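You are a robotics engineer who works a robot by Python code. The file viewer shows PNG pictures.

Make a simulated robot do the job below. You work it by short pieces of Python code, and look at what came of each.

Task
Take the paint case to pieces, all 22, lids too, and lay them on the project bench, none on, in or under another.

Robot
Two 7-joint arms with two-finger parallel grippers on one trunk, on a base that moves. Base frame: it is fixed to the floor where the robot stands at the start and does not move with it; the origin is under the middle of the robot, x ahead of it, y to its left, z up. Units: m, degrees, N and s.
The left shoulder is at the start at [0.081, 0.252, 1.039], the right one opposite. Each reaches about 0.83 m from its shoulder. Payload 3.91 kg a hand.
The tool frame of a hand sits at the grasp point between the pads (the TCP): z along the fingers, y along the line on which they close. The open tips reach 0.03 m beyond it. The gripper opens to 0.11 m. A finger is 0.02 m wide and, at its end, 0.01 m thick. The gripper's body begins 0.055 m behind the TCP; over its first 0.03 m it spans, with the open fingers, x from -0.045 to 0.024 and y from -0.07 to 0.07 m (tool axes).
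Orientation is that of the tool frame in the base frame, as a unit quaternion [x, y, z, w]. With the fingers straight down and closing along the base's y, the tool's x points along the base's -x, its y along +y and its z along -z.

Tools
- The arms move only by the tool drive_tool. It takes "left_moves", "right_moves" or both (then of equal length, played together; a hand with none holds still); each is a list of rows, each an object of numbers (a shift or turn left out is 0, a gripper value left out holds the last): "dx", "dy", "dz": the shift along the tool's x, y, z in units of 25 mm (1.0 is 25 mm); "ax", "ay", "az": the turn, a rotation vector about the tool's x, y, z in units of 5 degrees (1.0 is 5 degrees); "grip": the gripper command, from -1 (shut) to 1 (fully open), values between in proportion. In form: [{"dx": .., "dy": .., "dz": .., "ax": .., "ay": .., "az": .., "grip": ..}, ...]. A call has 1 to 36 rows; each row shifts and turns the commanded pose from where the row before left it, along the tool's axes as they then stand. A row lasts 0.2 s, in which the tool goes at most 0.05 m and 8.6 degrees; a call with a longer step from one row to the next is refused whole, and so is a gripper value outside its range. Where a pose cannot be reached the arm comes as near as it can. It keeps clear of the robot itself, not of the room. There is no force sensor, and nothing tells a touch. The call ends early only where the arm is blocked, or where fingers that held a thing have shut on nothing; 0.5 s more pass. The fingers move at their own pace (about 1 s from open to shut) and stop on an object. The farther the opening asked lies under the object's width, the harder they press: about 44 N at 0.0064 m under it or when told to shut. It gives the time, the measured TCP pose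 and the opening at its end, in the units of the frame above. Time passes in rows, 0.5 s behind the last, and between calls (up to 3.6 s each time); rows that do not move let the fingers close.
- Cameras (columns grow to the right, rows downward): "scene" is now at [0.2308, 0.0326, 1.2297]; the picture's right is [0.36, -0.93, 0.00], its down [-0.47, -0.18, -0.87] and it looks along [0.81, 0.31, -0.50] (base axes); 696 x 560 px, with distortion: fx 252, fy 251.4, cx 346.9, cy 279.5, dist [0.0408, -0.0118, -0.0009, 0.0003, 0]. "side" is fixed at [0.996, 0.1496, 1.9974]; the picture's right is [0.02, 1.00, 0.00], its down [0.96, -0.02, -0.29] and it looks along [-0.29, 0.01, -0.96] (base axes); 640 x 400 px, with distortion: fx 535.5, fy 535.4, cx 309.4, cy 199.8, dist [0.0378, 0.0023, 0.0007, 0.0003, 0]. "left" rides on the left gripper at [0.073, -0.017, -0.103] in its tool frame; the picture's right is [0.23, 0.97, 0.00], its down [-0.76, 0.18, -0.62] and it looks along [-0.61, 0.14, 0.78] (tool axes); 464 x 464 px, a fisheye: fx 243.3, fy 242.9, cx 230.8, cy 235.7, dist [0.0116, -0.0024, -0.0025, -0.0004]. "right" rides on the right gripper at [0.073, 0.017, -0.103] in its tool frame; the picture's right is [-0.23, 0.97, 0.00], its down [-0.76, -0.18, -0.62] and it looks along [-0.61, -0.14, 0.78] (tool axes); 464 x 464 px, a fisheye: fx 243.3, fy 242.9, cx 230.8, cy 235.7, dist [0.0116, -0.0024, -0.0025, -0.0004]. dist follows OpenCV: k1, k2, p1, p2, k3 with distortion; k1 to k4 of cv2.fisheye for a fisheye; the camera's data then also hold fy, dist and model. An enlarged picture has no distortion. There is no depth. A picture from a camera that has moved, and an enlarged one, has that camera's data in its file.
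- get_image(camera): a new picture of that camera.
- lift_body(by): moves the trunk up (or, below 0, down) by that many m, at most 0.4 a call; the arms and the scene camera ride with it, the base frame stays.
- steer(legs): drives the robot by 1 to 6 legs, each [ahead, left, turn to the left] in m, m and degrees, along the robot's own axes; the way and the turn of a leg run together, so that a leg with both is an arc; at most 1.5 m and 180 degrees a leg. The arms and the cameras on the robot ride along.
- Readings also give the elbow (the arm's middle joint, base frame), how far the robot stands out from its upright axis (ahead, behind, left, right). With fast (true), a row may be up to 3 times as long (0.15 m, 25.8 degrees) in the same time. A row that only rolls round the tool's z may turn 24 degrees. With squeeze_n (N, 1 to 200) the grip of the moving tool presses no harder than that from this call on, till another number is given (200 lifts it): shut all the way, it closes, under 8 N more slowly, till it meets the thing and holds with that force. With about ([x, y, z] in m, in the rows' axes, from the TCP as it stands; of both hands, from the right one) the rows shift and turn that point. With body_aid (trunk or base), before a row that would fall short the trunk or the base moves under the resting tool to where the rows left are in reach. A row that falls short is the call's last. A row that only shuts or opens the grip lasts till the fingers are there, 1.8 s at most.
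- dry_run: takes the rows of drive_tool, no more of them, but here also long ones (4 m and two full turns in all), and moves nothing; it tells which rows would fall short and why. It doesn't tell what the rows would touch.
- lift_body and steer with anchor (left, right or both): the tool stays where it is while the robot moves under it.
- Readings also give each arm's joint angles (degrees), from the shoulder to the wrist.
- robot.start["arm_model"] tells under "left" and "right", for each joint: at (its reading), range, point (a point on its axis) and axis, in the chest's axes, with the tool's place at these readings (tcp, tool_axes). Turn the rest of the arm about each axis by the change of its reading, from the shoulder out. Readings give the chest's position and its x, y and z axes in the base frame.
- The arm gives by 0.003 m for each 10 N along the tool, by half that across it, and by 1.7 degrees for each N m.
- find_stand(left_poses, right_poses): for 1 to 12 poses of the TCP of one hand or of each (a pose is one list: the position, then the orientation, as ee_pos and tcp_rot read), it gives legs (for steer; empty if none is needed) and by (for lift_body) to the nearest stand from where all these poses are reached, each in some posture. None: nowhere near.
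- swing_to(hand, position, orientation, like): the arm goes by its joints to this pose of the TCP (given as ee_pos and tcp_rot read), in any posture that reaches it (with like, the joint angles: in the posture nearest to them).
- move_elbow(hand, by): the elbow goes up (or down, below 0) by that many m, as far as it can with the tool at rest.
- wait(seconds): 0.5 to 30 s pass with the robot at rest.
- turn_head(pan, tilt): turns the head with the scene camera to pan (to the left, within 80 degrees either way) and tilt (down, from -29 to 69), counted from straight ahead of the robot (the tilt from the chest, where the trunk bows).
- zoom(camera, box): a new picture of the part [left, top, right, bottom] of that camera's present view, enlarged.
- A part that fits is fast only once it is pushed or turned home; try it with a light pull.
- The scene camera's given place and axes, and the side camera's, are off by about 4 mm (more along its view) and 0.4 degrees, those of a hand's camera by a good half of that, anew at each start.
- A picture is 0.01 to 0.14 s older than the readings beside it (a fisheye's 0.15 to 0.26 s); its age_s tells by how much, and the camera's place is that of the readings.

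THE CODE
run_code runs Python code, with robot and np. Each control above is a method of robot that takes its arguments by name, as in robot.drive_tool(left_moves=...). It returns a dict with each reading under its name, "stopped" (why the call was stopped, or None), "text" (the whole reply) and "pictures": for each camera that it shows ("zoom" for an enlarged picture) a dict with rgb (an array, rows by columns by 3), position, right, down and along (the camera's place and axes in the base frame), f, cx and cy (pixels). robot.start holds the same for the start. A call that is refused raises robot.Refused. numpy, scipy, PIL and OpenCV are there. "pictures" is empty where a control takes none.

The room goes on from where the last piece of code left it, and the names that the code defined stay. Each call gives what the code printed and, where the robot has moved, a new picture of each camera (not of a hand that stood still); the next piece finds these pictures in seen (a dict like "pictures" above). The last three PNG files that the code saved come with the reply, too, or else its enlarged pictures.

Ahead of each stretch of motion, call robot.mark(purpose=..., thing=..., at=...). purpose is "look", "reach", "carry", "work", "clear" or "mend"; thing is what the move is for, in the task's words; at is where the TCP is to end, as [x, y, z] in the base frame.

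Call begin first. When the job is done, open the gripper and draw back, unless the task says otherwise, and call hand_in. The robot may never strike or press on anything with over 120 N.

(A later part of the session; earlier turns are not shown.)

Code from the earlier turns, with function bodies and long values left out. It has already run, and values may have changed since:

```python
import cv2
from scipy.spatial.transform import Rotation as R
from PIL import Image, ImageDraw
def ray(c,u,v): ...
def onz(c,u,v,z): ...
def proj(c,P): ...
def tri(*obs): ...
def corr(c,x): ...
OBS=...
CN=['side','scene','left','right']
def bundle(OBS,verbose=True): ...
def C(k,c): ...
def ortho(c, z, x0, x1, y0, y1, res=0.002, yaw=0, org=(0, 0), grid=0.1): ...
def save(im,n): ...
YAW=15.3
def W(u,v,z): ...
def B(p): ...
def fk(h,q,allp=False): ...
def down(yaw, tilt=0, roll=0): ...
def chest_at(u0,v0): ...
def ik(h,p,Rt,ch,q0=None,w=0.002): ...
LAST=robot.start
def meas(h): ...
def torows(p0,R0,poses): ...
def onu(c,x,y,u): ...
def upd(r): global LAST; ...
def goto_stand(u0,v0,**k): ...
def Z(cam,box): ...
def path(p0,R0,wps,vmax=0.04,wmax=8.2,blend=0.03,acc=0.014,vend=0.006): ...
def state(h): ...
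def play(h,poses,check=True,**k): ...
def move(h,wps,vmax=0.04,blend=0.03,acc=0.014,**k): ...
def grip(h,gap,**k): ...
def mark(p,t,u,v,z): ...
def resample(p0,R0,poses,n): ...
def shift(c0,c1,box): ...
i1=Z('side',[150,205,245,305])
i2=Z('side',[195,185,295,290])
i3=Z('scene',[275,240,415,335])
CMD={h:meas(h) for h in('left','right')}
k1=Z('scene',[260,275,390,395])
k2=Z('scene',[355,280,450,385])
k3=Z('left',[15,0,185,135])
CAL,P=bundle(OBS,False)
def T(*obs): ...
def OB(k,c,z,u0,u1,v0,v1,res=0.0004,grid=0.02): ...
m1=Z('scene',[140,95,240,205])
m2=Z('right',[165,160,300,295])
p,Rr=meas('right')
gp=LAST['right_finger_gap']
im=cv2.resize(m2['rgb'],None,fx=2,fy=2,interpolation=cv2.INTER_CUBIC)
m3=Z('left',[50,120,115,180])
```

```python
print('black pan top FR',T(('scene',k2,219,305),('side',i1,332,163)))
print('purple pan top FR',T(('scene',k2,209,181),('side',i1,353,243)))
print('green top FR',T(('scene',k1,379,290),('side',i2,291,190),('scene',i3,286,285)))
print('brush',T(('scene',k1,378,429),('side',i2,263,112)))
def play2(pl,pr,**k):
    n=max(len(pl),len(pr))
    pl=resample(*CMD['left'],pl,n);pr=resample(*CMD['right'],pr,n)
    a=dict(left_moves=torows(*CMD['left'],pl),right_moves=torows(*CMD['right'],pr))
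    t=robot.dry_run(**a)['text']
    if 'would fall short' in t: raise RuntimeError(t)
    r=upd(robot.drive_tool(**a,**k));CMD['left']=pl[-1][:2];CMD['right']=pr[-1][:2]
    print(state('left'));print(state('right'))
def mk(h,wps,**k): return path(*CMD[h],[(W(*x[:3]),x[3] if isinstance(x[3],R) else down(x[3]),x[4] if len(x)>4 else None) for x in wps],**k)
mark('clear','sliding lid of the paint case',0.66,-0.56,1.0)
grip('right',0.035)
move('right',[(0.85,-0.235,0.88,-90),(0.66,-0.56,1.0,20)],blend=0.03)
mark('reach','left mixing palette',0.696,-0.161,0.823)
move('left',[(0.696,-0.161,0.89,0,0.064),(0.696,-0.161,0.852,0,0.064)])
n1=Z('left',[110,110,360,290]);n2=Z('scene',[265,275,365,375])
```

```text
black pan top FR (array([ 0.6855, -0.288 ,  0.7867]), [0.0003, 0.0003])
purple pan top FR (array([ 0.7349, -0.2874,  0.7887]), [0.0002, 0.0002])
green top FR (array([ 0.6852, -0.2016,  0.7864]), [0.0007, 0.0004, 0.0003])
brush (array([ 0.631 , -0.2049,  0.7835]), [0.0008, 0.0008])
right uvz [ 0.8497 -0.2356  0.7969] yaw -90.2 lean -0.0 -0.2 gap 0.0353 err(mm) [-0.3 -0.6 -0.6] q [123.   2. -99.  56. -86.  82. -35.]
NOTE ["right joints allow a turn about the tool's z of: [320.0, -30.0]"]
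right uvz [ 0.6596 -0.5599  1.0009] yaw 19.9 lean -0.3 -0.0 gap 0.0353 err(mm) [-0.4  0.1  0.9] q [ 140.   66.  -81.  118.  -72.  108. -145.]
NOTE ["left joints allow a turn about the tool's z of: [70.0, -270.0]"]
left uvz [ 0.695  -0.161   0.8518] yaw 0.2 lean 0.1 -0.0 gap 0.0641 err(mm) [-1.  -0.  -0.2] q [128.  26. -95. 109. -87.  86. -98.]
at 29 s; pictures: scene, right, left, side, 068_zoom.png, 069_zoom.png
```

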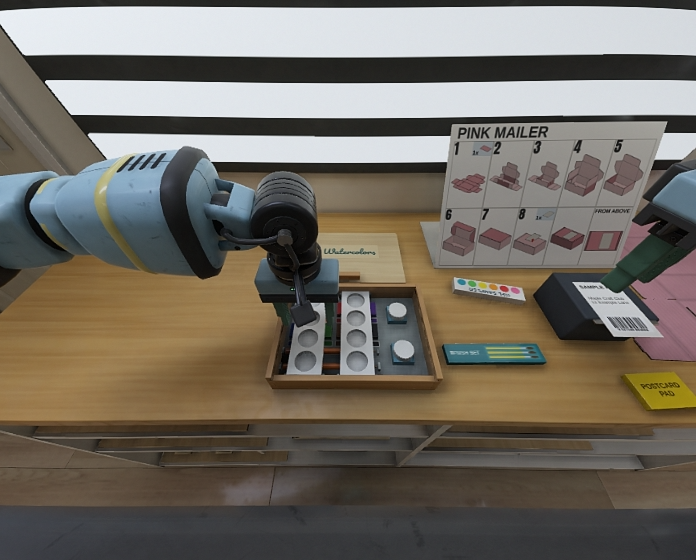

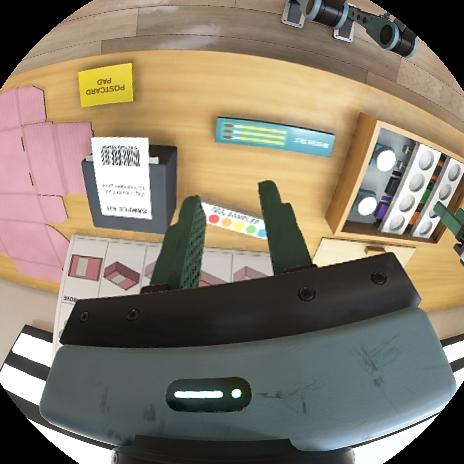

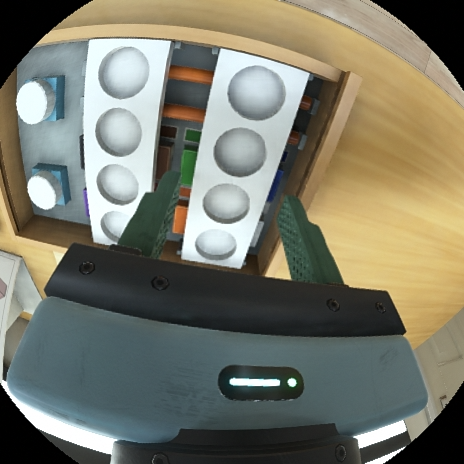

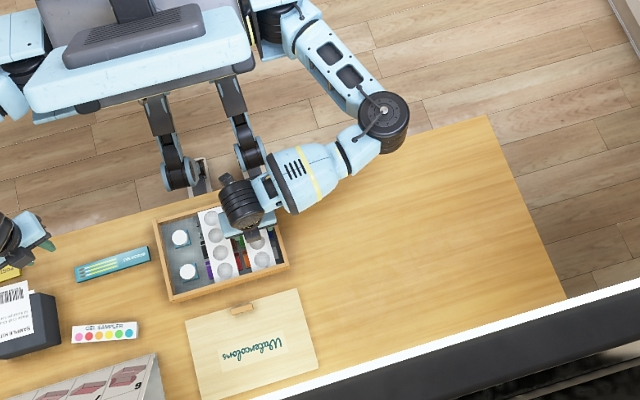

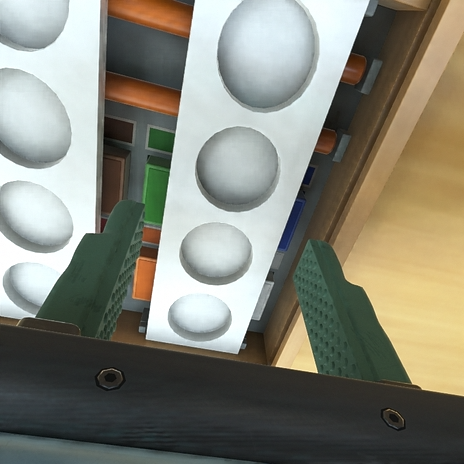

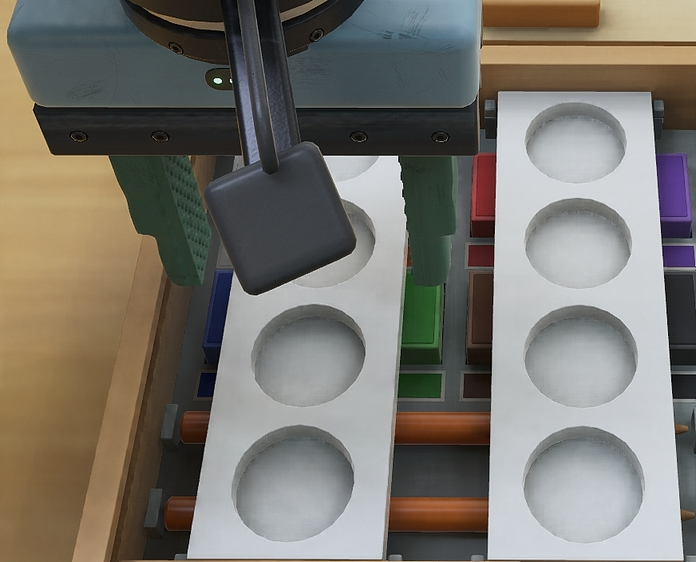

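```python
def OZ(k,c,x,y,z): return B(onz(C(k,c),x,y,z))
OBS['A_BL'].append(('left',n1,238,354));OBS['A_BR'].append(('left',n1,146,340));OBS['A4'].append(('left',n1,199,317))
OBS['A2']=[('left',n1,268,50),('scene',n2,308,355),('scene',k1,267,297),('side',i2,347,150)]
OBS['A1'].append(('scene',n2,292,483))
OBS.pop('A2')
OBS['A1'].append(('left',n1,268,50))
OBS['A2']=[('left',n1,237,168),('scene',n2,308,355),('scene',k1,267,297),('side',i2,347,150)]
for p in[(238,354),(146,340),(368,0),(194,0),(300,185),(168,185)]: print(OZ('left',n1,*p,0.801))
CAL,P=bundle(OBS,False)
for n in P: print(n,B(P[n]),[np.round(proj(C(k,c),P[n])[0]-[u,v],1).tolist() for k,c,u,v in OBS[n]][-2:])
for k in CN: print(k,CAL[k][:3],np.degrees(CAL[k][3:]))
for p in[(238,354),(146,340),(368,0),(194,0),(300,185),(168,185)]: print(OZ('left',n1,*p,0.801))
print('tips',OZ('left',n1,144,203,0.822),OZ('left',n1,308,239,0.822))
print('tips scene',OZ('scene',n2,204,285,0.822),OZ('scene',n2,412,285,0.822))
print('wall',OZ('left',n1,462,20,0.8135),OZ('left',n1,275,367,0.8135))
n3=Z('right',[385,130,464,250])
```

```text
[ 0.779  -0.1298  0.801 ]
[ 0.7801 -0.1853  0.801 ]
[ 0.6087 -0.1311  0.801 ]
[ 0.6218 -0.1863  0.801 ]
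[ 0.6719 -0.1306  0.801 ]
[ 0.685  -0.1858  0.801 ]
FLt [ 0.5996 -0.1048  0.8136] [[-0.0, 1.5], [-0.4, 0.4]]
FRt [ 0.5997 -0.3767  0.8141] [[0.7, 0.2], [4.1, -0.8]]
FLb [ 0.5996 -0.1052  0.7625] [[-0.1, -0.2], [1.0, -0.4]]
FRb [ 0.6015 -0.3787  0.7598] [[-0.3, -0.5], [-0.0, -0.1]]
BLt [ 0.7927 -0.1047  0.8125] [[0.9, -0.2], [0.2, -0.5]]
BRt [ 0.7926 -0.3761  0.813 ] [[-1.4, 2.6], [-1.6, -0.1]]
kfl [ 0.6063 -0.216   0.8222] [[-1.3, -0.0], [-0.1, -0.5]]
kfr [ 0.606  -0.2654  0.8225] [[-0.7, -0.1], [-0.1, 0.6]]
kbl [ 0.6193 -0.2161  0.8219] [[-0.6, -0.1], [-0.0, -0.3]]
kbr [ 0.6189 -0.2655  0.8227] [[-0.4, 0.7], [0.0, 0.6]]
corner [0.5554 0.4783 0.7598] [[-0.4, 0.1], [-0.9, 0.4]]
A_FL [ 0.6095 -0.1334  0.7989] [[0.2, 0.3], [-0.0, -0.3]]
A_FR [ 0.6112 -0.1879  0.8039] [[0.5, 1.6], [-0.0, -1.2]]
A_BL [ 0.7826 -0.1323  0.7995] [[1.4, -1.4], [-0.8, -0.2]]
A_BR [ 0.782  -0.1887  0.8002] [[2.2, -0.7], [-2.1, -1.1]]
A1 [ 0.632  -0.1608  0.8014] [[0.7, -0.3], [-1.6, 0.3]]
A4 [ 0.7586 -0.1605  0.8004] [[0.3, 0.8], [0.0, 0.7]]
B_FL [ 0.6104 -0.2191  0.8026] [[0.4, 1.0], [0.0, -0.8]]
B_FR [ 0.6113 -0.2736  0.805 ] [[0.5, 1.7], [0.1, -1.0]]
B_BL [ 0.7817 -0.2188  0.8004] [[0.1, 0.1], [0.8, -0.9]]
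B_BR [ 0.7813 -0.2747  0.801 ] [[0.0, -0.2], [1.2, -0.9]]
capF [ 0.6543 -0.3275  0.7997] [[0.0, -3.2], [2.9, 0.1]]
capB [ 0.7364 -0.3277  0.7991] [[2.5, -0.1], [-0.3, -0.7]]
A2 [ 0.6741 -0.1607  0.8005] [[0.1, -0.3], [0.2, -0.3]]
side [-0.0007  0.0008 -0.0028] [-0.3125 -0.0817 -0.0668]
scene [-0.0031  0.0007 -0.0039] [-0.4409 -0.0889 -0.0372]
left [-0.0012  0.0035 -0.0007] [0.1354 0.1016 0.3248]
right [ 0.0004 -0.0011 -0.0021] [ 0.1718  0.0947 -0.0248]
[ 0.7812 -0.1322  0.801 ]
[ 0.7818 -0.1874  0.801 ]
[ 0.6115 -0.1325  0.801 ]
[ 0.6243 -0.1878  0.801 ]
[ 0.6747 -0.1324  0.801 ]
[ 0.6874 -0.1876  0.801 ]
tips [ 0.688  -0.1944  0.822 ] [ 0.6885 -0.1275  0.822 ]
tips scene [ 0.6866 -0.1296  0.822 ] [ 0.6868 -0.1941  0.822 ]
wall [ 0.6104 -0.1057  0.8135] [ 0.7742 -0.1126  0.8135]
at 29 s; pictures: 071_zoom.png
```

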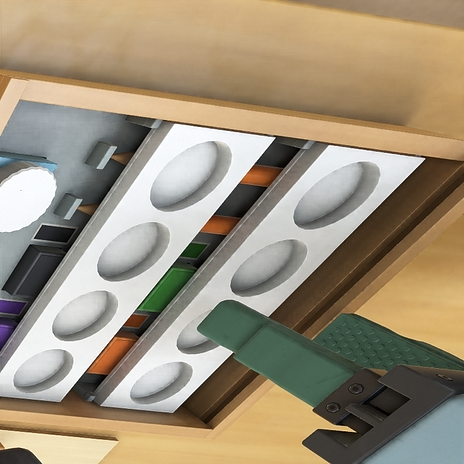

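```python
def OV(k,c,x,y,v):
    o,d=ray(C(k,c),x,y);o=B(o);d=B(d);return o+d*(v-o[1])/d[1]
def OU(k,c,x,y,u): return onu(C(k,c),x,y,u)
print(OV('right',n3,174,122,-0.275),OV('right',n3,113,184,-0.275),OV('right',n3,125,187,-0.275))
mark('reach','left mixing palette',0.696,-0.1605,0.8225)
move('left',[(0.696,-0.1605,0.8225,0)],acc=0.008)
grip('left',0,squeeze_n=18)
mark('carry','left mixing palette',0.70,0.385,0.7925)
move('left',[(0.696,-0.1605,0.87,0)],acc=0.006)
n2=Z('scene',[255,265,455,395])
```

```text
[ 0.6089 -0.275   0.8008] [ 0.642 -0.275  0.791] [ 0.6411 -0.275   0.7989]
NOTE ["left joints allow a turn about the tool's z of: [70.0, -270.0]"]
left uvz [ 0.6951 -0.1594  0.8231] yaw 0.2 lean 0.1 -0.0 gap 0.0641 err(mm) [-0.9  1.1  0.6] q [125.  26. -96. 109. -90.  84. -98.]
left uvz [ 0.695  -0.1593  0.823 ] yaw 0.2 lean 0.1 -0.0 gap 0.0552 err(mm) [-1.   1.2  0.5] q [125.  26. -96. 109. -90.  84. -98.]
NOTE ["left joints allow a turn about the tool's z of: [70.0, -270.0]"]
left uvz [ 0.6956 -0.161   0.8687] yaw 0.2 lean 0.2 -0.0 gap 0.0553 err(mm) [-0.4 -0.5 -1.3] q [129.  26. -93. 109. -85.  88. -98.]
at 32 s; pictures: scene, left, side, 077_zoom.png
```

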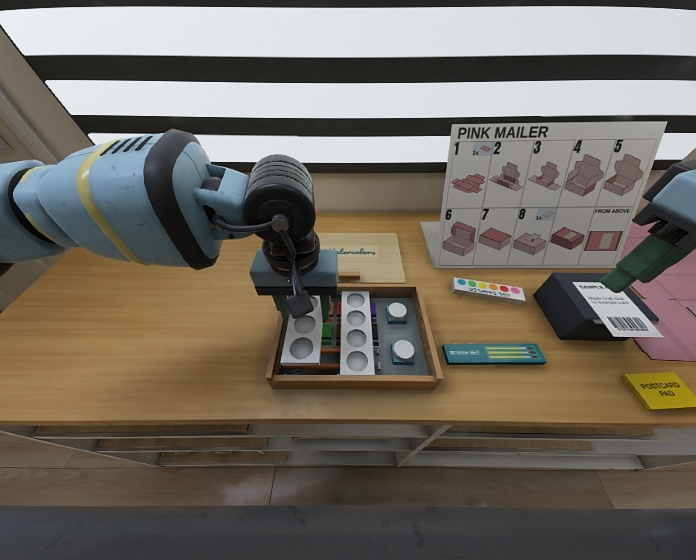

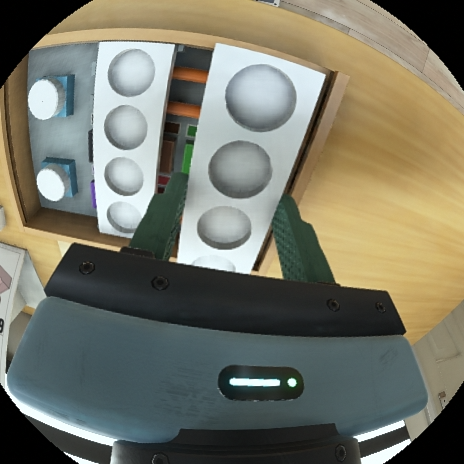

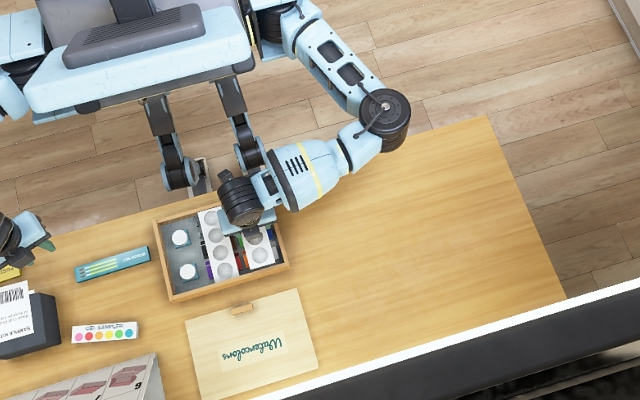

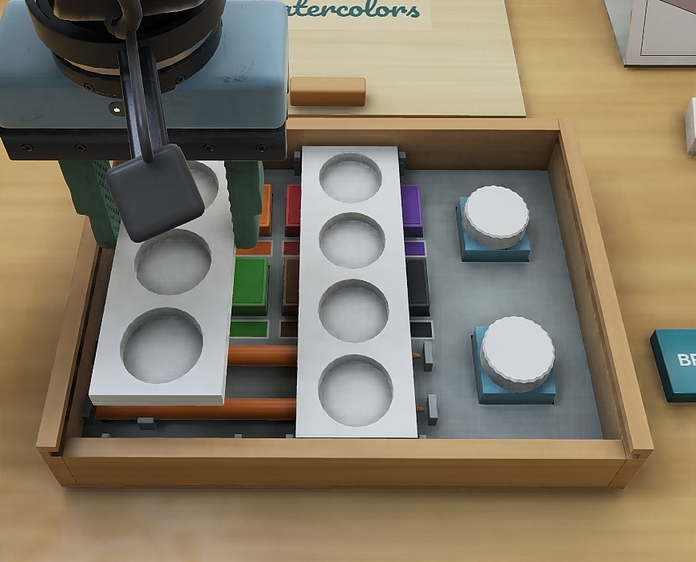

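```python
move('left',[(0.70,0.37,0.85,0),(0.70,0.37,0.793,0)],vmax=0.045,acc=0.01,blend=0.04)
o1=Z('side',[340,130,500,260]);o2=Z('scene',[270,280,380,385])
```

```text
Traceback (most recent call last):
  File "code25", line 2, in <module>
    move('left',[(0.70,0.37,0.85,0),(0.70,0.37,0.793,0)],vmax=0.045,acc=0.01,blend=0.04)
    ~~~~^^^^^^^^^^^^^^^^^^^^^^^^^^^^^^^^^^^^^^^^^^^^^^^^^^^^^^^^^^^^^^^^^^^^^^^^^^^^^^^^
  File "code11", line 50, in move
    return play(h,path(*CMD[h],w,vmax=vmax,blend=blend,acc=acc),**k)
  File "code11", line 39, in play
    if 'fall short' in d['text'] and 'no row' not in d['text'].lower(): raise RuntimeError(d['text'])
                                                                        ^^^^^^^^^^^^^^^^^^^^^^^^^^^^^
RuntimeError: left hand would fall short: row 14, 15 (row 14: joint 7 at its end (1 is at the shoulder); short by 0.029 m and 0.0 degrees; another posture of the arm reaches the last pose; with body_aid the robot looks for a place from which the rows are in reach)
at 32 s; pictures: scene, side
```

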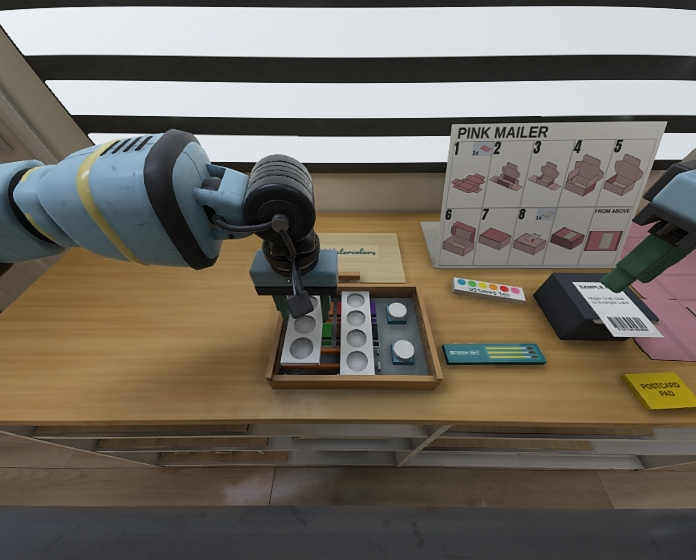

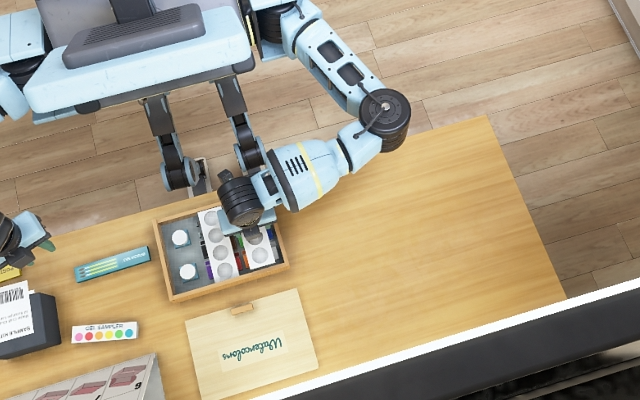

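```python
mark('carry','left mixing palette',0.735,0.335,0.793)
move('left',[(0.735,0.335,0.845,90),(0.735,0.335,0.793,90)],vmax=0.045,acc=0.01,blend=0.04)
o1=Z('scene',[20,270,150,380]);o2=Z('scene',[270,280,380,385])
```

```text
STOPPED stopped in row 9 (left hand): the held thing left the tool; the commanded pose is now the measured one
NOTE ["left joints allow a turn about the tool's z of: [80.0, -250.0]", 'stopped in row 9 (left hand): the held thing left the tool; the commanded pose is now the measured one']
left uvz [0.7185 0.1111 0.8561] yaw 49.0 lean -0.0 0.2 gap 0.0327 err(mm) [ -16.5 -223.9   63.1] q [130.  65. -97. 110. -88.  88. -86.]
Traceback (most recent call last):
  File "code26", line 3, in <module>
    move('left',[(0.735,0.335,0.845,90),(0.735,0.335,0.793,90)],vmax=0.045,acc=0.01,blend=0.04)
    ~~~~^^^^^^^^^^^^^^^^^^^^^^^^^^^^^^^^^^^^^^^^^^^^^^^^^^^^^^^^^^^^^^^^^^^^^^^^^^^^^^^^^^^^^^^
  File "code11", line 50, in move
    return play(h,path(*CMD[h],w,vmax=vmax,blend=blend,acc=acc),**k)
  File "code11", line 45, in play
    print(state(h));CMD[h]=meas(h);raise RuntimeError('stopped or off')
                                   ^^^^^^^^^^^^^^^^^^^^^^^^^^^^^^^^^^^^
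RuntimeError: stopped or off
at 35 s; pictures: scene, left, side
```

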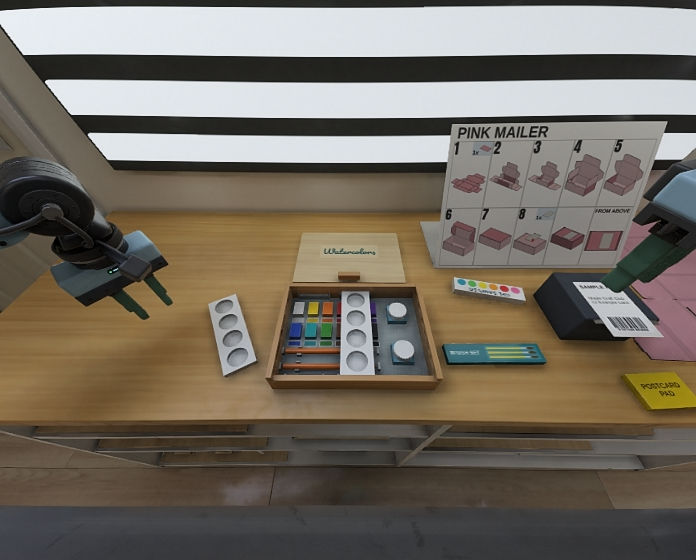

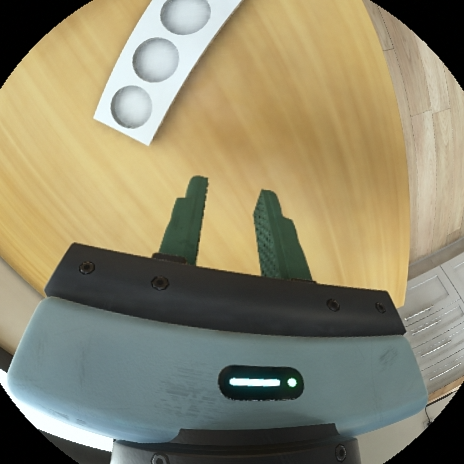

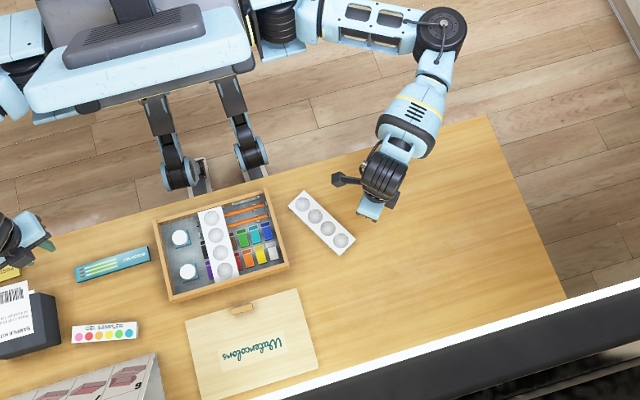

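```python
import os,glob
print(sorted(os.listdir('.'))[-40:])
im=Image.open(sorted(glob.glob('07*left*.png'))[-1]);print(im.info)
# how the palette sat after the lift
for z in(0.840,0.843,0.8467):
    print(z,OZ('scene',n2,89,393,z),OZ('scene',n2,224,394,z),OZ('scene',n2,162,345,z),OZ('scene',n2,172,262,z))
o1=Z('side',[275,180,370,265]);o2=Z('scene',[270,280,380,385]);o3=Z('left',[160,150,310,300])
```

```text
['.link', '.mark', '.new', '.shown', 'h2.png', 'm1.png', 'm2.png', 'm3.png', 'now.json', 'o1.png', 'o2.png', 'pics', 'printed.txt']
Traceback (most recent call last):
  File "code27", line 4, in <module>
    im=Image.open(sorted(glob.glob('07*left*.png'))[-1]);print(im.info)
                  ~~~~~~~~~~~~~~~~~~~~~~~~~~~~~~~~~^^^^
IndexError: list index out of range
at 35 s; pictures: none, as the robot has not moved
```

```python
print(sorted(os.listdir('pics'))[-22:])
for z in(0.840,0.843,0.8467):
    print(z,OZ('scene',n2,89,393,z),OZ('scene',n2,224,394,z),OZ('scene',n2,162,345,z),OZ('scene',n2,172,262,z))
# hand camera after the lift: same mount, TCP known
def handcam(h,p,Rr):
    c=dict(seen[h]);p0,R0=meas(h);D=Rr*R0.inv()
    c['position']=p+D.apply(np.array(c['position'])-p0)
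    for k in('right','down','along'): c[k]=D.apply(np.array(c[k]))
    return c
hc=handcam('left',W(0.6956,-0.161,0.8687),down(0.2,0))
for z in(0.840,0.843,0.8467):
    print(z,[OZ('left',hc,*p,z) for p in[(216,44),(326,72),(260,98),(240,169),(223,227)]])
print(T(('left',hc,260,98),('scene',n2,162,345)),T(('left',hc,240,169),('scene',n2,172,262)))
o1=Z('side',[275,180,370,265]);o2=Z('scene',[270,280,380,385]);o3=Z('scene',[100,265,190,335])
```

```text
['078_right.json', '078_right.png', '078_scene.json', '078_scene.png', '078_side.json', '078_side.png', '080_left.json', '080_left.png', '080_right.json', '080_right.png', '080_scene.json', '080_scene.png', '080_side.json', '080_side.png', '083_left.json', '083_left.png', '083_right.json', '083_right.png', '083_scene.json', '083_scene.png', '083_side.json', '083_side.png']
0.84 [ 0.6133 -0.131   0.84  ] [ 0.6131 -0.1889  0.84  ] [ 0.6355 -0.1596  0.84  ] [ 0.6782 -0.1591  0.84  ]
0.843 [ 0.612  -0.1319  0.843 ] [ 0.6118 -0.1893  0.843 ] [ 0.6341 -0.1602  0.843 ] [ 0.6764 -0.1597  0.843 ]
0.8467 [ 0.6103 -0.1329  0.8467] [ 0.6102 -0.1897  0.8467] [ 0.6322 -0.1609  0.8467] [ 0.6741 -0.1604  0.8467]
0.84 [array([ 0.6111, -0.1889,  0.84  ]), array([ 0.6088, -0.1305,  0.84  ]), array([ 0.6344, -0.1603,  0.84  ]), array([ 0.6773, -0.1603,  0.84  ]), array([ 0.7209, -0.1611,  0.84  ])]
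0.843 [array([ 0.6114, -0.1886,  0.843 ]), array([ 0.6092, -0.1316,  0.843 ]), array([ 0.6341, -0.1607,  0.843 ]), array([ 0.6761, -0.1607,  0.843 ]), array([ 0.7187, -0.1615,  0.843 ])]
0.8467 [array([ 0.6118, -0.1884,  0.8467]), array([ 0.6096, -0.133 ,  0.8467]), array([ 0.6339, -0.1612,  0.8467]), array([ 0.6747, -0.1613,  0.8467]), array([ 0.716 , -0.162 ,  0.8467])]
(array([ 0.6341, -0.1604,  0.8429]), [0.0003, 0.0003]) (array([ 0.6751, -0.1606,  0.8452]), [0.0005, 0.0005])
at 36 s; pictures: 084_zoom.png, 085_zoom.png, 086_zoom.png
```

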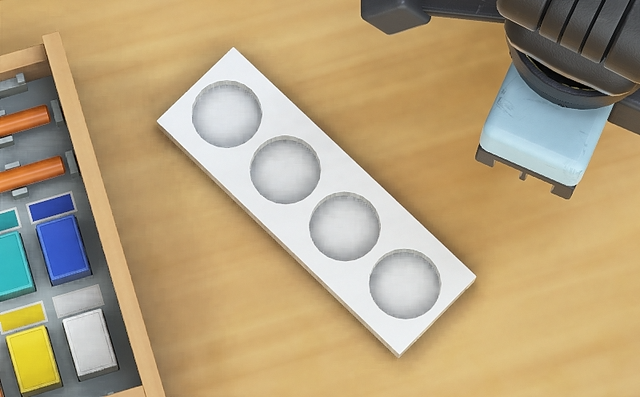

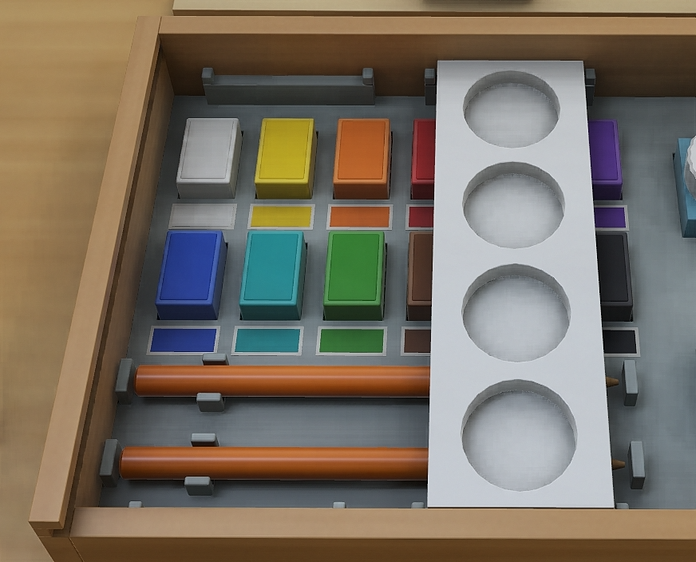

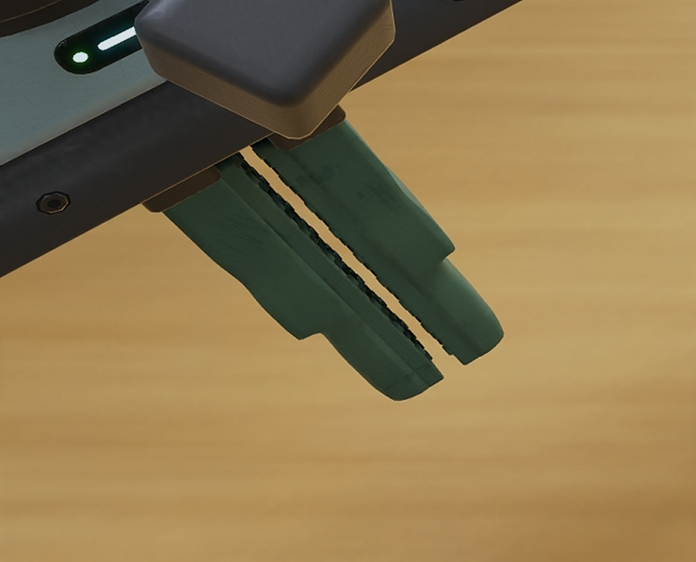

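```python
cs=np.array([OZ('side',o1,*p,0.770) for p in[(233,46),(157,123),(399,354),(477,278)]]);print(cs)
ce=cs.mean(0);d=(cs[2]+cs[3]-cs[0]-cs[1])/2;yw=np.degrees(np.arctan2(d[1],d[0]));print(ce,yw,np.linalg.norm(d),np.linalg.norm(cs[0]-cs[1]))
mark('mend','left mixing palette',ce[0],ce[1],0.7905)
move('left',[(ce[0],ce[1],0.835,yw,0.074),(ce[0],ce[1],0.7905,yw,0.074)],vmax=0.03,acc=0.006,blend=0.02)
q1=Z('left',[130,110,350,300]);q2=Z('scene',[185,290,275,380])
```

```text
[[ 0.6181 -0.0203  0.77  ]
 [ 0.6466 -0.0693  0.77  ]
 [ 0.7962  0.0132  0.77  ]
 [ 0.7706  0.0624  0.77  ]]
[ 0.7079 -0.0035  0.77  ] 28.676290977794896 0.17209676391333648 0.05667221336374535
NOTE ["left joints allow a turn about the tool's z of: [80.0, -260.0]"]
left uvz [ 0.7065 -0.003   0.7909] yaw 28.6 lean -0.1 -0.1 gap 0.0734 err(mm) [-1.3  0.5  0.4] q [ 123.   50. -100.  114.  -94.   81.  -87.]
at 38 s; pictures: scene, left, side, 089_zoom.png, 090_zoom.png
```

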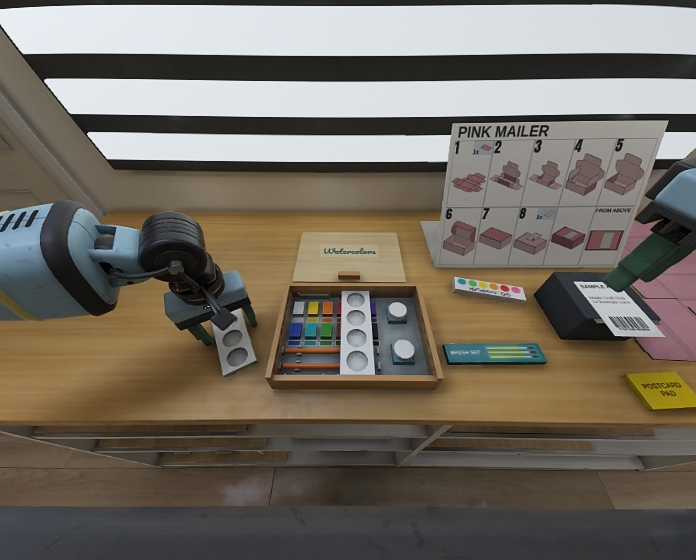

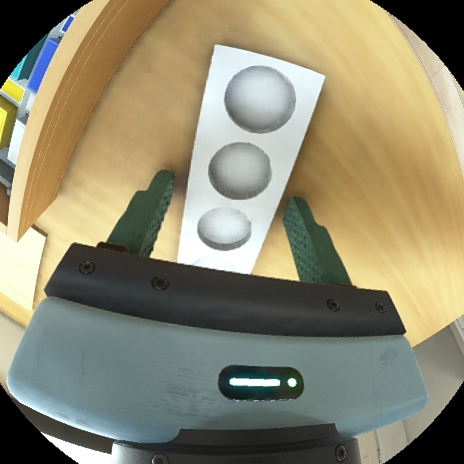

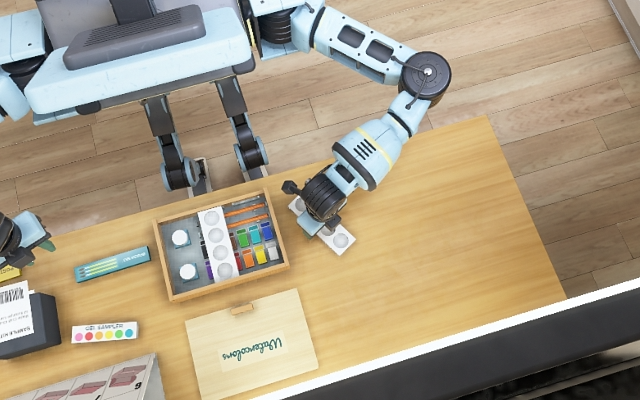

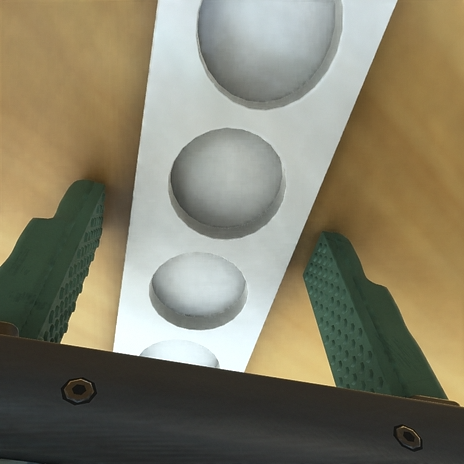

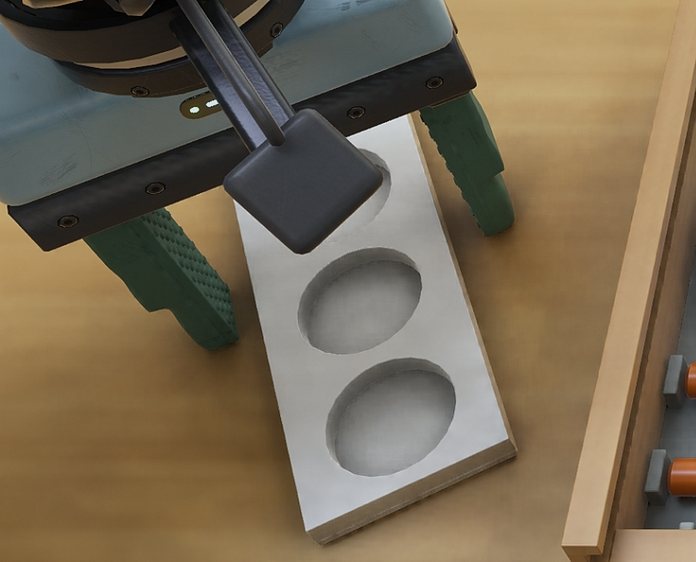

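```python
print(T(('left',seen['left'],215,44),('scene',q2,510,437),('side',o1,157,123)),T(('left',seen['left'],326,76),('scene',q2,306,531),('side',o1,233,46)))
print('tips',T(('left',q1,105,184),('scene',q2,487,235)),T(('left',q1,321,232),('scene',q2,237,341)))
print('bottom',OU('scene',q2,324,546,0.6181),OU('scene',q2,306,531,0.6181),OU('scene',q2,319,541,0.6181))
move('left',[(ce[0],ce[1],0.787,yw)],acc=0.006)
q1=Z('left',[130,110,350,300])
```

```text
(array([ 0.6476, -0.0689,  0.7697]), [0.0013, 0.0003, 0.0011]) (array([ 0.6202, -0.0199,  0.7705]), [0.0021, 0.0003, 0.0019])
tips (array([ 0.7213, -0.0404,  0.7568]), [0.0003, 0.0003]) (array([0.687 , 0.0315, 0.75  ]), [0.0005, 0.0005])
bottom [ 0.6181 -0.0232  0.7643] [ 0.6181 -0.0222  0.7752] [ 0.6181 -0.0232  0.768 ]
NOTE ["left joints allow a turn about the tool's z of: [80.0, -260.0]"]
left uvz [ 0.7067 -0.0033  0.7908] yaw 28.6 lean -0.3 -0.0 gap 0.0734 err(mm) [-1.2  0.2  3.8] q [ 123.   50. -100.  114.  -95.   81.  -87.]
at 38 s; pictures: scene, side, 094_zoom.png
```

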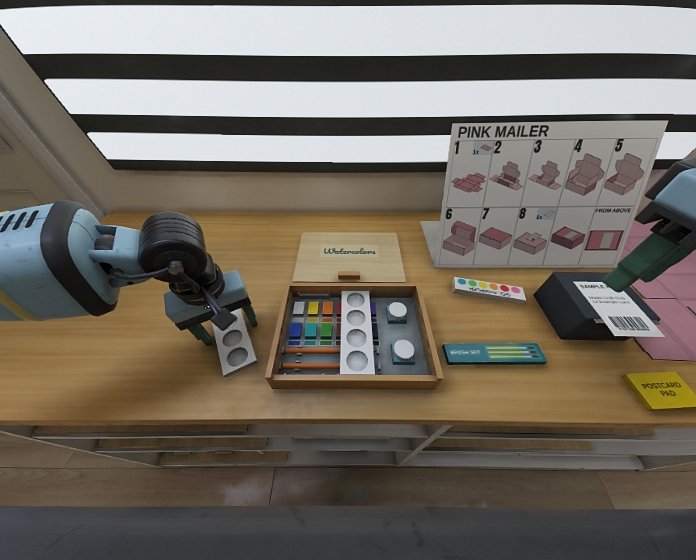

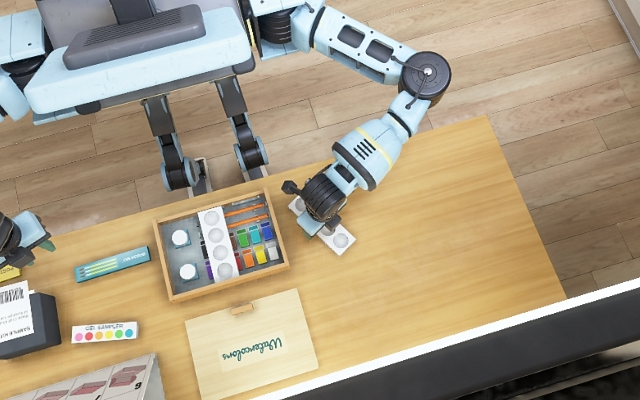

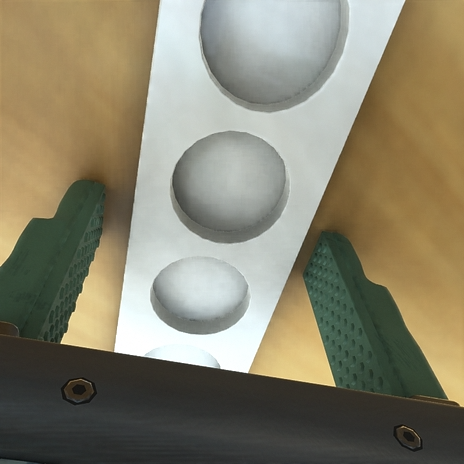

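```python
import json
print(sorted(os.listdir('pics'))[-16:])
for n in('089_zoom','094_zoom'):
    j=json.load(open('pics/%s.json'%n));print(n,j,B(j['position']))
r=robot.get_image(camera='left');print(r['text']);print(B(r['pictures']['left']['position']))
q2b=Z('scene',[185,290,275,380])
save(np.hstack([q2['rgb'][50:400,50:560],q2b['rgb'][50:400,50:560]]),'cmp.png')
print(shift(q2,q2b,(130,250,240,355)),shift(q2,q2b,(440,120,520,240)),shift(q2,q2b,(300,400,520,530)))
```

```text
['091_right.json', '091_right.png', '091_scene.json', '091_scene.png', '091_side.json', '091_side.png', '094_zoom.json', '094_zoom.png', '095_left.json', '095_left.png', '095_right.json', '095_right.png', '095_scene.json', '095_scene.png', '095_side.json', '095_side.png']
089_zoom {'position': [0.644, 0.1192, 0.8917], 'right': [-0.8389, 0.5443, 0.0022], 'down': [0.4257, 0.6536, 0.6257], 'along': [0.3391, 0.5259, -0.78], 'f': 431.7, 'cx': 209.2, 'cy': 302.7, 'age_s': 0.189} [ 0.6526 -0.055   0.8917]
094_zoom {'position': [0.6431, 0.1189, 0.8919], 'right': [-0.8387, 0.5447, -0.0026], 'down': [0.4227, 0.654, 0.6275], 'along': [0.3434, 0.5252, -0.7787], 'f': 431.7, 'cx': 209.2, 'cy': 302.7, 'age_s': 0.165} [ 0.6517 -0.055   0.8919]
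taken
[ 0.6517 -0.055   0.8919]
(2, 0, 0.99) (1, -1, 0.99) (1, -1, 1.0)
at 38 s; pictures: cmp.png
```

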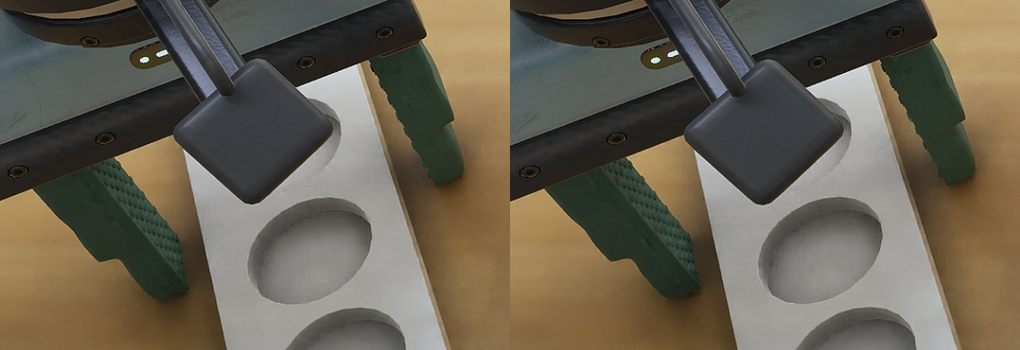

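```python
play('left',[(W(ce[0],ce[1],0.7905),down(yw),0.0)],check=False,squeeze_n=35)
grip('left',0)
r1=Z('left',[130,20,350,280])
move('left',[(ce[0],ce[1],0.806,yw),(0.735,0.335,0.806,90),(0.735,0.335,0.7912,90)],vmax=0.035,acc=0.008,blend=0.01)
r2=Z('left',[130,20,350,280])
save(np.hstack([r1['rgb'],r2['rgb']]),'cmp.png')
```

```text
NOTE ["left joints allow a turn about the tool's z of: [80.0, -260.0]"]
left uvz [ 0.7069 -0.0033  0.7909] yaw 28.6 lean -0.1 -0.1 gap 0.0550 err(mm) [-1.   0.2  0.4] q [123.  50. -99. 114. -95.  81. -87.]
left uvz [ 0.7069 -0.0033  0.7909] yaw 28.6 lean -0.1 -0.1 gap 0.0551 err(mm) [-1.   0.2  0.4] q [123.  50. -99. 114. -95.  81. -87.]
NOTE ["left joints allow a turn about the tool's z of: [80.0, -250.0]"]
left uvz [0.7346 0.3339 0.7924] yaw 90.0 lean -0.3 -0.2 gap 0.0551 err(mm) [-0.4 -1.1  1.2] q [123.  74. -99.  80. -89.  81. -85.]
at 43 s; pictures: scene, left, side, cmp.png
```

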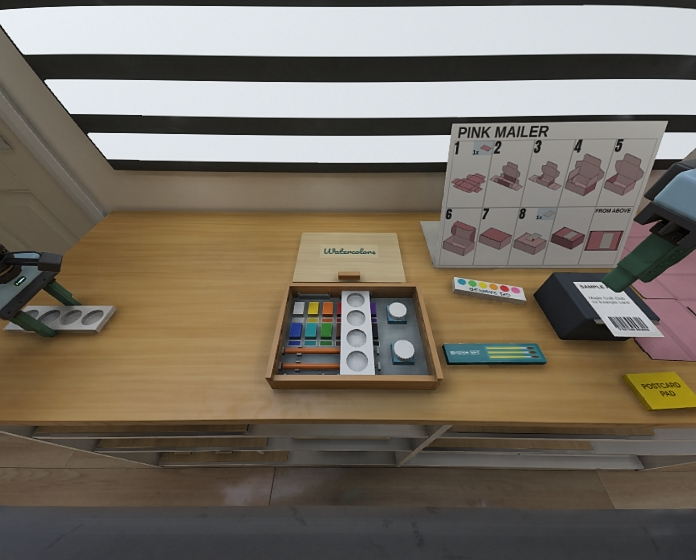

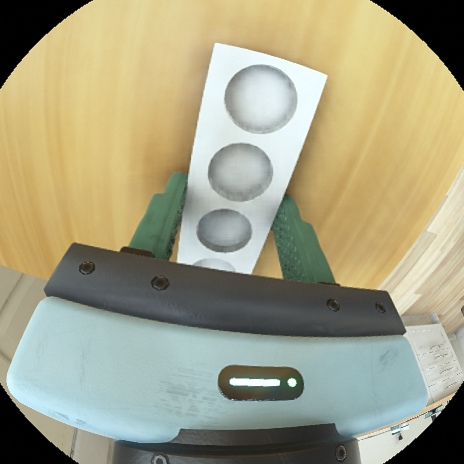

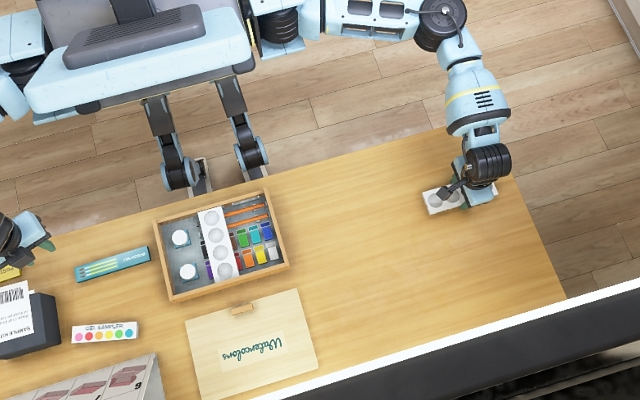

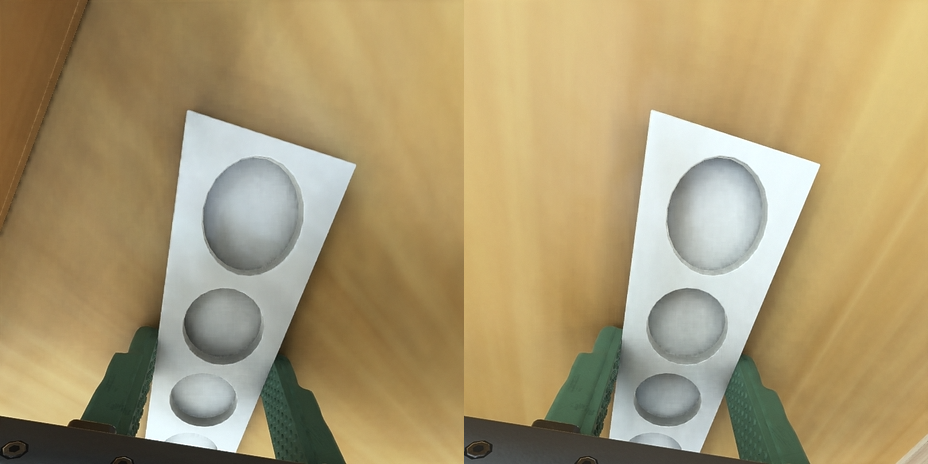

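```python
s1=Z('side',[205,185,295,280]);s2=Z('scene',[270,280,380,385]);s3=Z('right',[385,130,464,250])
```

```text
at 43 s; pictures: 105_zoom.png, 106_zoom.png, 107_zoom.png
```

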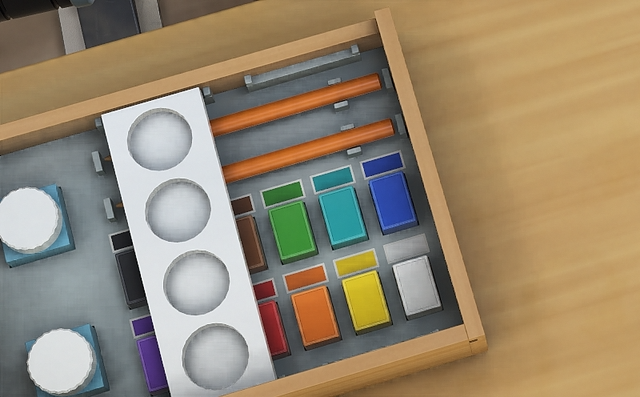

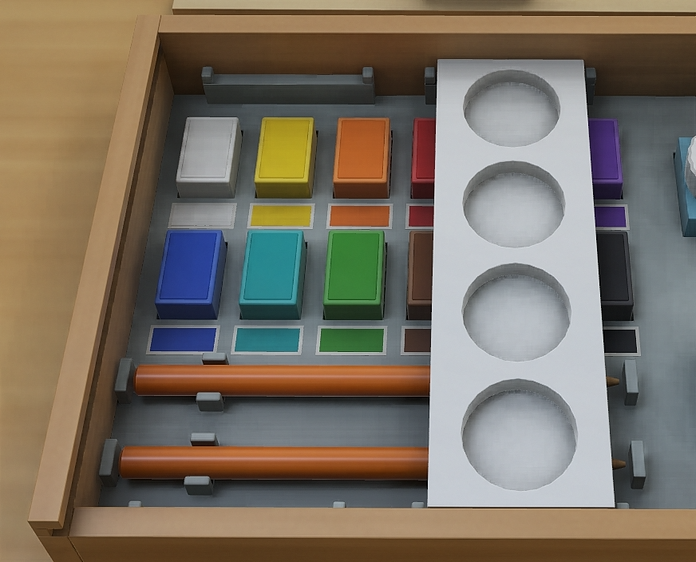

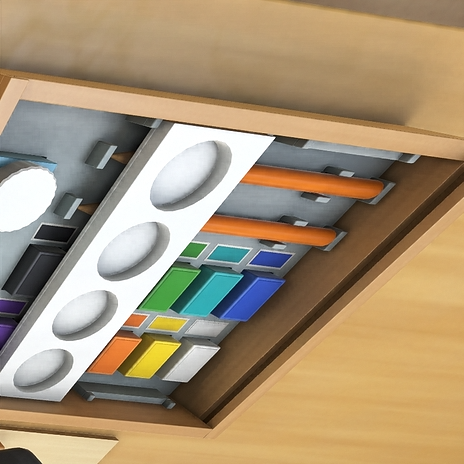

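```python
OBS.update({
'sw_blue':[('side',s1,383,164),('scene',s2,183,340),('right',s3,271,259)],
'sw_teal':[('side',s1,333,179),('scene',s2,268,340),('right',s3,228,254)],
'sw_yel':[('side',s1,356,263),('scene',s2,281,216),('right',s3,166,324)],
'p_blue':[('side',s1,393,200),('scene',s2,190,266),('right',s3,253,298)],
'p_teal':[('side',s1,343,215),('scene',s2,271,266),('right',s3,212,294)],
'p_green':[('side',s1,293,230),('scene',s2,354,266),('right',s3,169,290)],
'p_white':[('side',s1,417,285),('scene',s2,208,150),('right',s3,191,364)],
'p_yel':[('side',s1,367,300),('scene',s2,285,150),('right',s3,152,360)],
'p_or':[('side',s1,315,316),('scene',s2,362,150),('right',s3,113,356)],
})
CAL,P=bundle(OBS,False)
for n in list(P)[-12:]: print(n,B(P[n]),[np.round(proj(C(k,c),P[n])[0]-[u,v],1).tolist() for k,c,u,v in OBS[n]][-3:])
for n in('B_FL','B_FR','B_BL','B_BR','FLb','FRb'): print(n,B(P[n]))
print([OZ('scene',s2,*p,0.8005) for p in[(428,506),(614,506),(438,60),(584,60)]])
mark('clear','left mixing palette',0.735,0.335,0.85)
grip('left',0.068)
mark('reach','right mixing palette',0.696,-0.247,0.819)
move('left',[(0.735,0.335,0.85,90),(0.696,-0.247,0.885,0),(0.696,-0.247,0.845,0)],vmax=0.047,blend=0.03)
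t1=Z('left',[110,20,360,290])
```

```text
capF [ 0.6538 -0.3279  0.7992] [[0.8, -0.4], [0.2, -3.0], [2.9, 0.1]]
capB [ 0.7358 -0.3281  0.7988] [[-1.1, -0.1], [2.4, -0.2], [-0.3, -0.7]]
A2 [ 0.6735 -0.161   0.8003] [[-0.0, 0.6], [0.2, -0.3], [0.6, -0.6]]
sw_blue [ 0.6753 -0.133   0.7769] [[0.0, 0.4], [0.0, 0.0], [0.2, -0.2]]
sw_teal [ 0.6755 -0.1622  0.7767] [[-0.1, 0.3], [-0.0, -0.0], [0.1, -0.2]]
sw_yel [ 0.7257 -0.1621  0.7763] [[0.4, 0.6], [0.5, 0.1], [0.7, -0.2]]
p_blue [ 0.6987 -0.1334  0.7861] [[-0.8, -0.3], [-0.6, 0.3], [-0.5, 1.4]]
p_teal [ 0.6989 -0.1619  0.7861] [[-0.3, -0.6], [-0.3, 0.2], [-0.5, 0.9]]
p_green [ 0.6993 -0.1908  0.7858] [[-0.7, -0.2], [-0.5, 0.1], [-0.3, 0.3]]
p_white [ 0.7487 -0.1332  0.7857] [[-0.3, -0.1], [-0.3, -0.2], [-0.3, -0.3]]
p_yel [ 0.749  -0.162   0.7854] [[-0.7, 0.3], [-0.5, -0.1], [-0.0, -0.3]]
p_or [ 0.7492 -0.191   0.7853] [[0.0, -0.3], [-0.0, -0.2], [-0.2, -0.2]]
B_FL [ 0.6098 -0.2197  0.8018]
B_FR [ 0.6107 -0.2742  0.8043]
B_BL [ 0.7812 -0.2191  0.8   ]
B_BR [ 0.7808 -0.2751  0.8006]
FLb [ 0.5992 -0.1055  0.762 ]
FRb [ 0.6008 -0.379   0.7595]
[array([ 0.6094, -0.2194,  0.8005]), array([ 0.6096, -0.2749,  0.8005]), array([ 0.7804, -0.2193,  0.8005]), array([ 0.7806, -0.2752,  0.8005])]
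left uvz [0.7347 0.3338 0.7929] yaw 90.1 lean 0.2 -0.1 gap 0.0684 err(mm) [-0.3 -1.2  1.7] q [123.  74. -99.  79. -88.  81. -85.]
NOTE ["left joints allow a turn about the tool's z of: [70.0, -290.0]"]
left uvz [ 0.6949 -0.2473  0.8451] yaw 0.3 lean -0.1 -0.1 gap 0.0684 err(mm) [-1.1 -0.3  0.1] q [126.  12. -94.  98. -88.  87. -94.]
at 47 s; pictures: scene, left, side, 111_zoom.png
```

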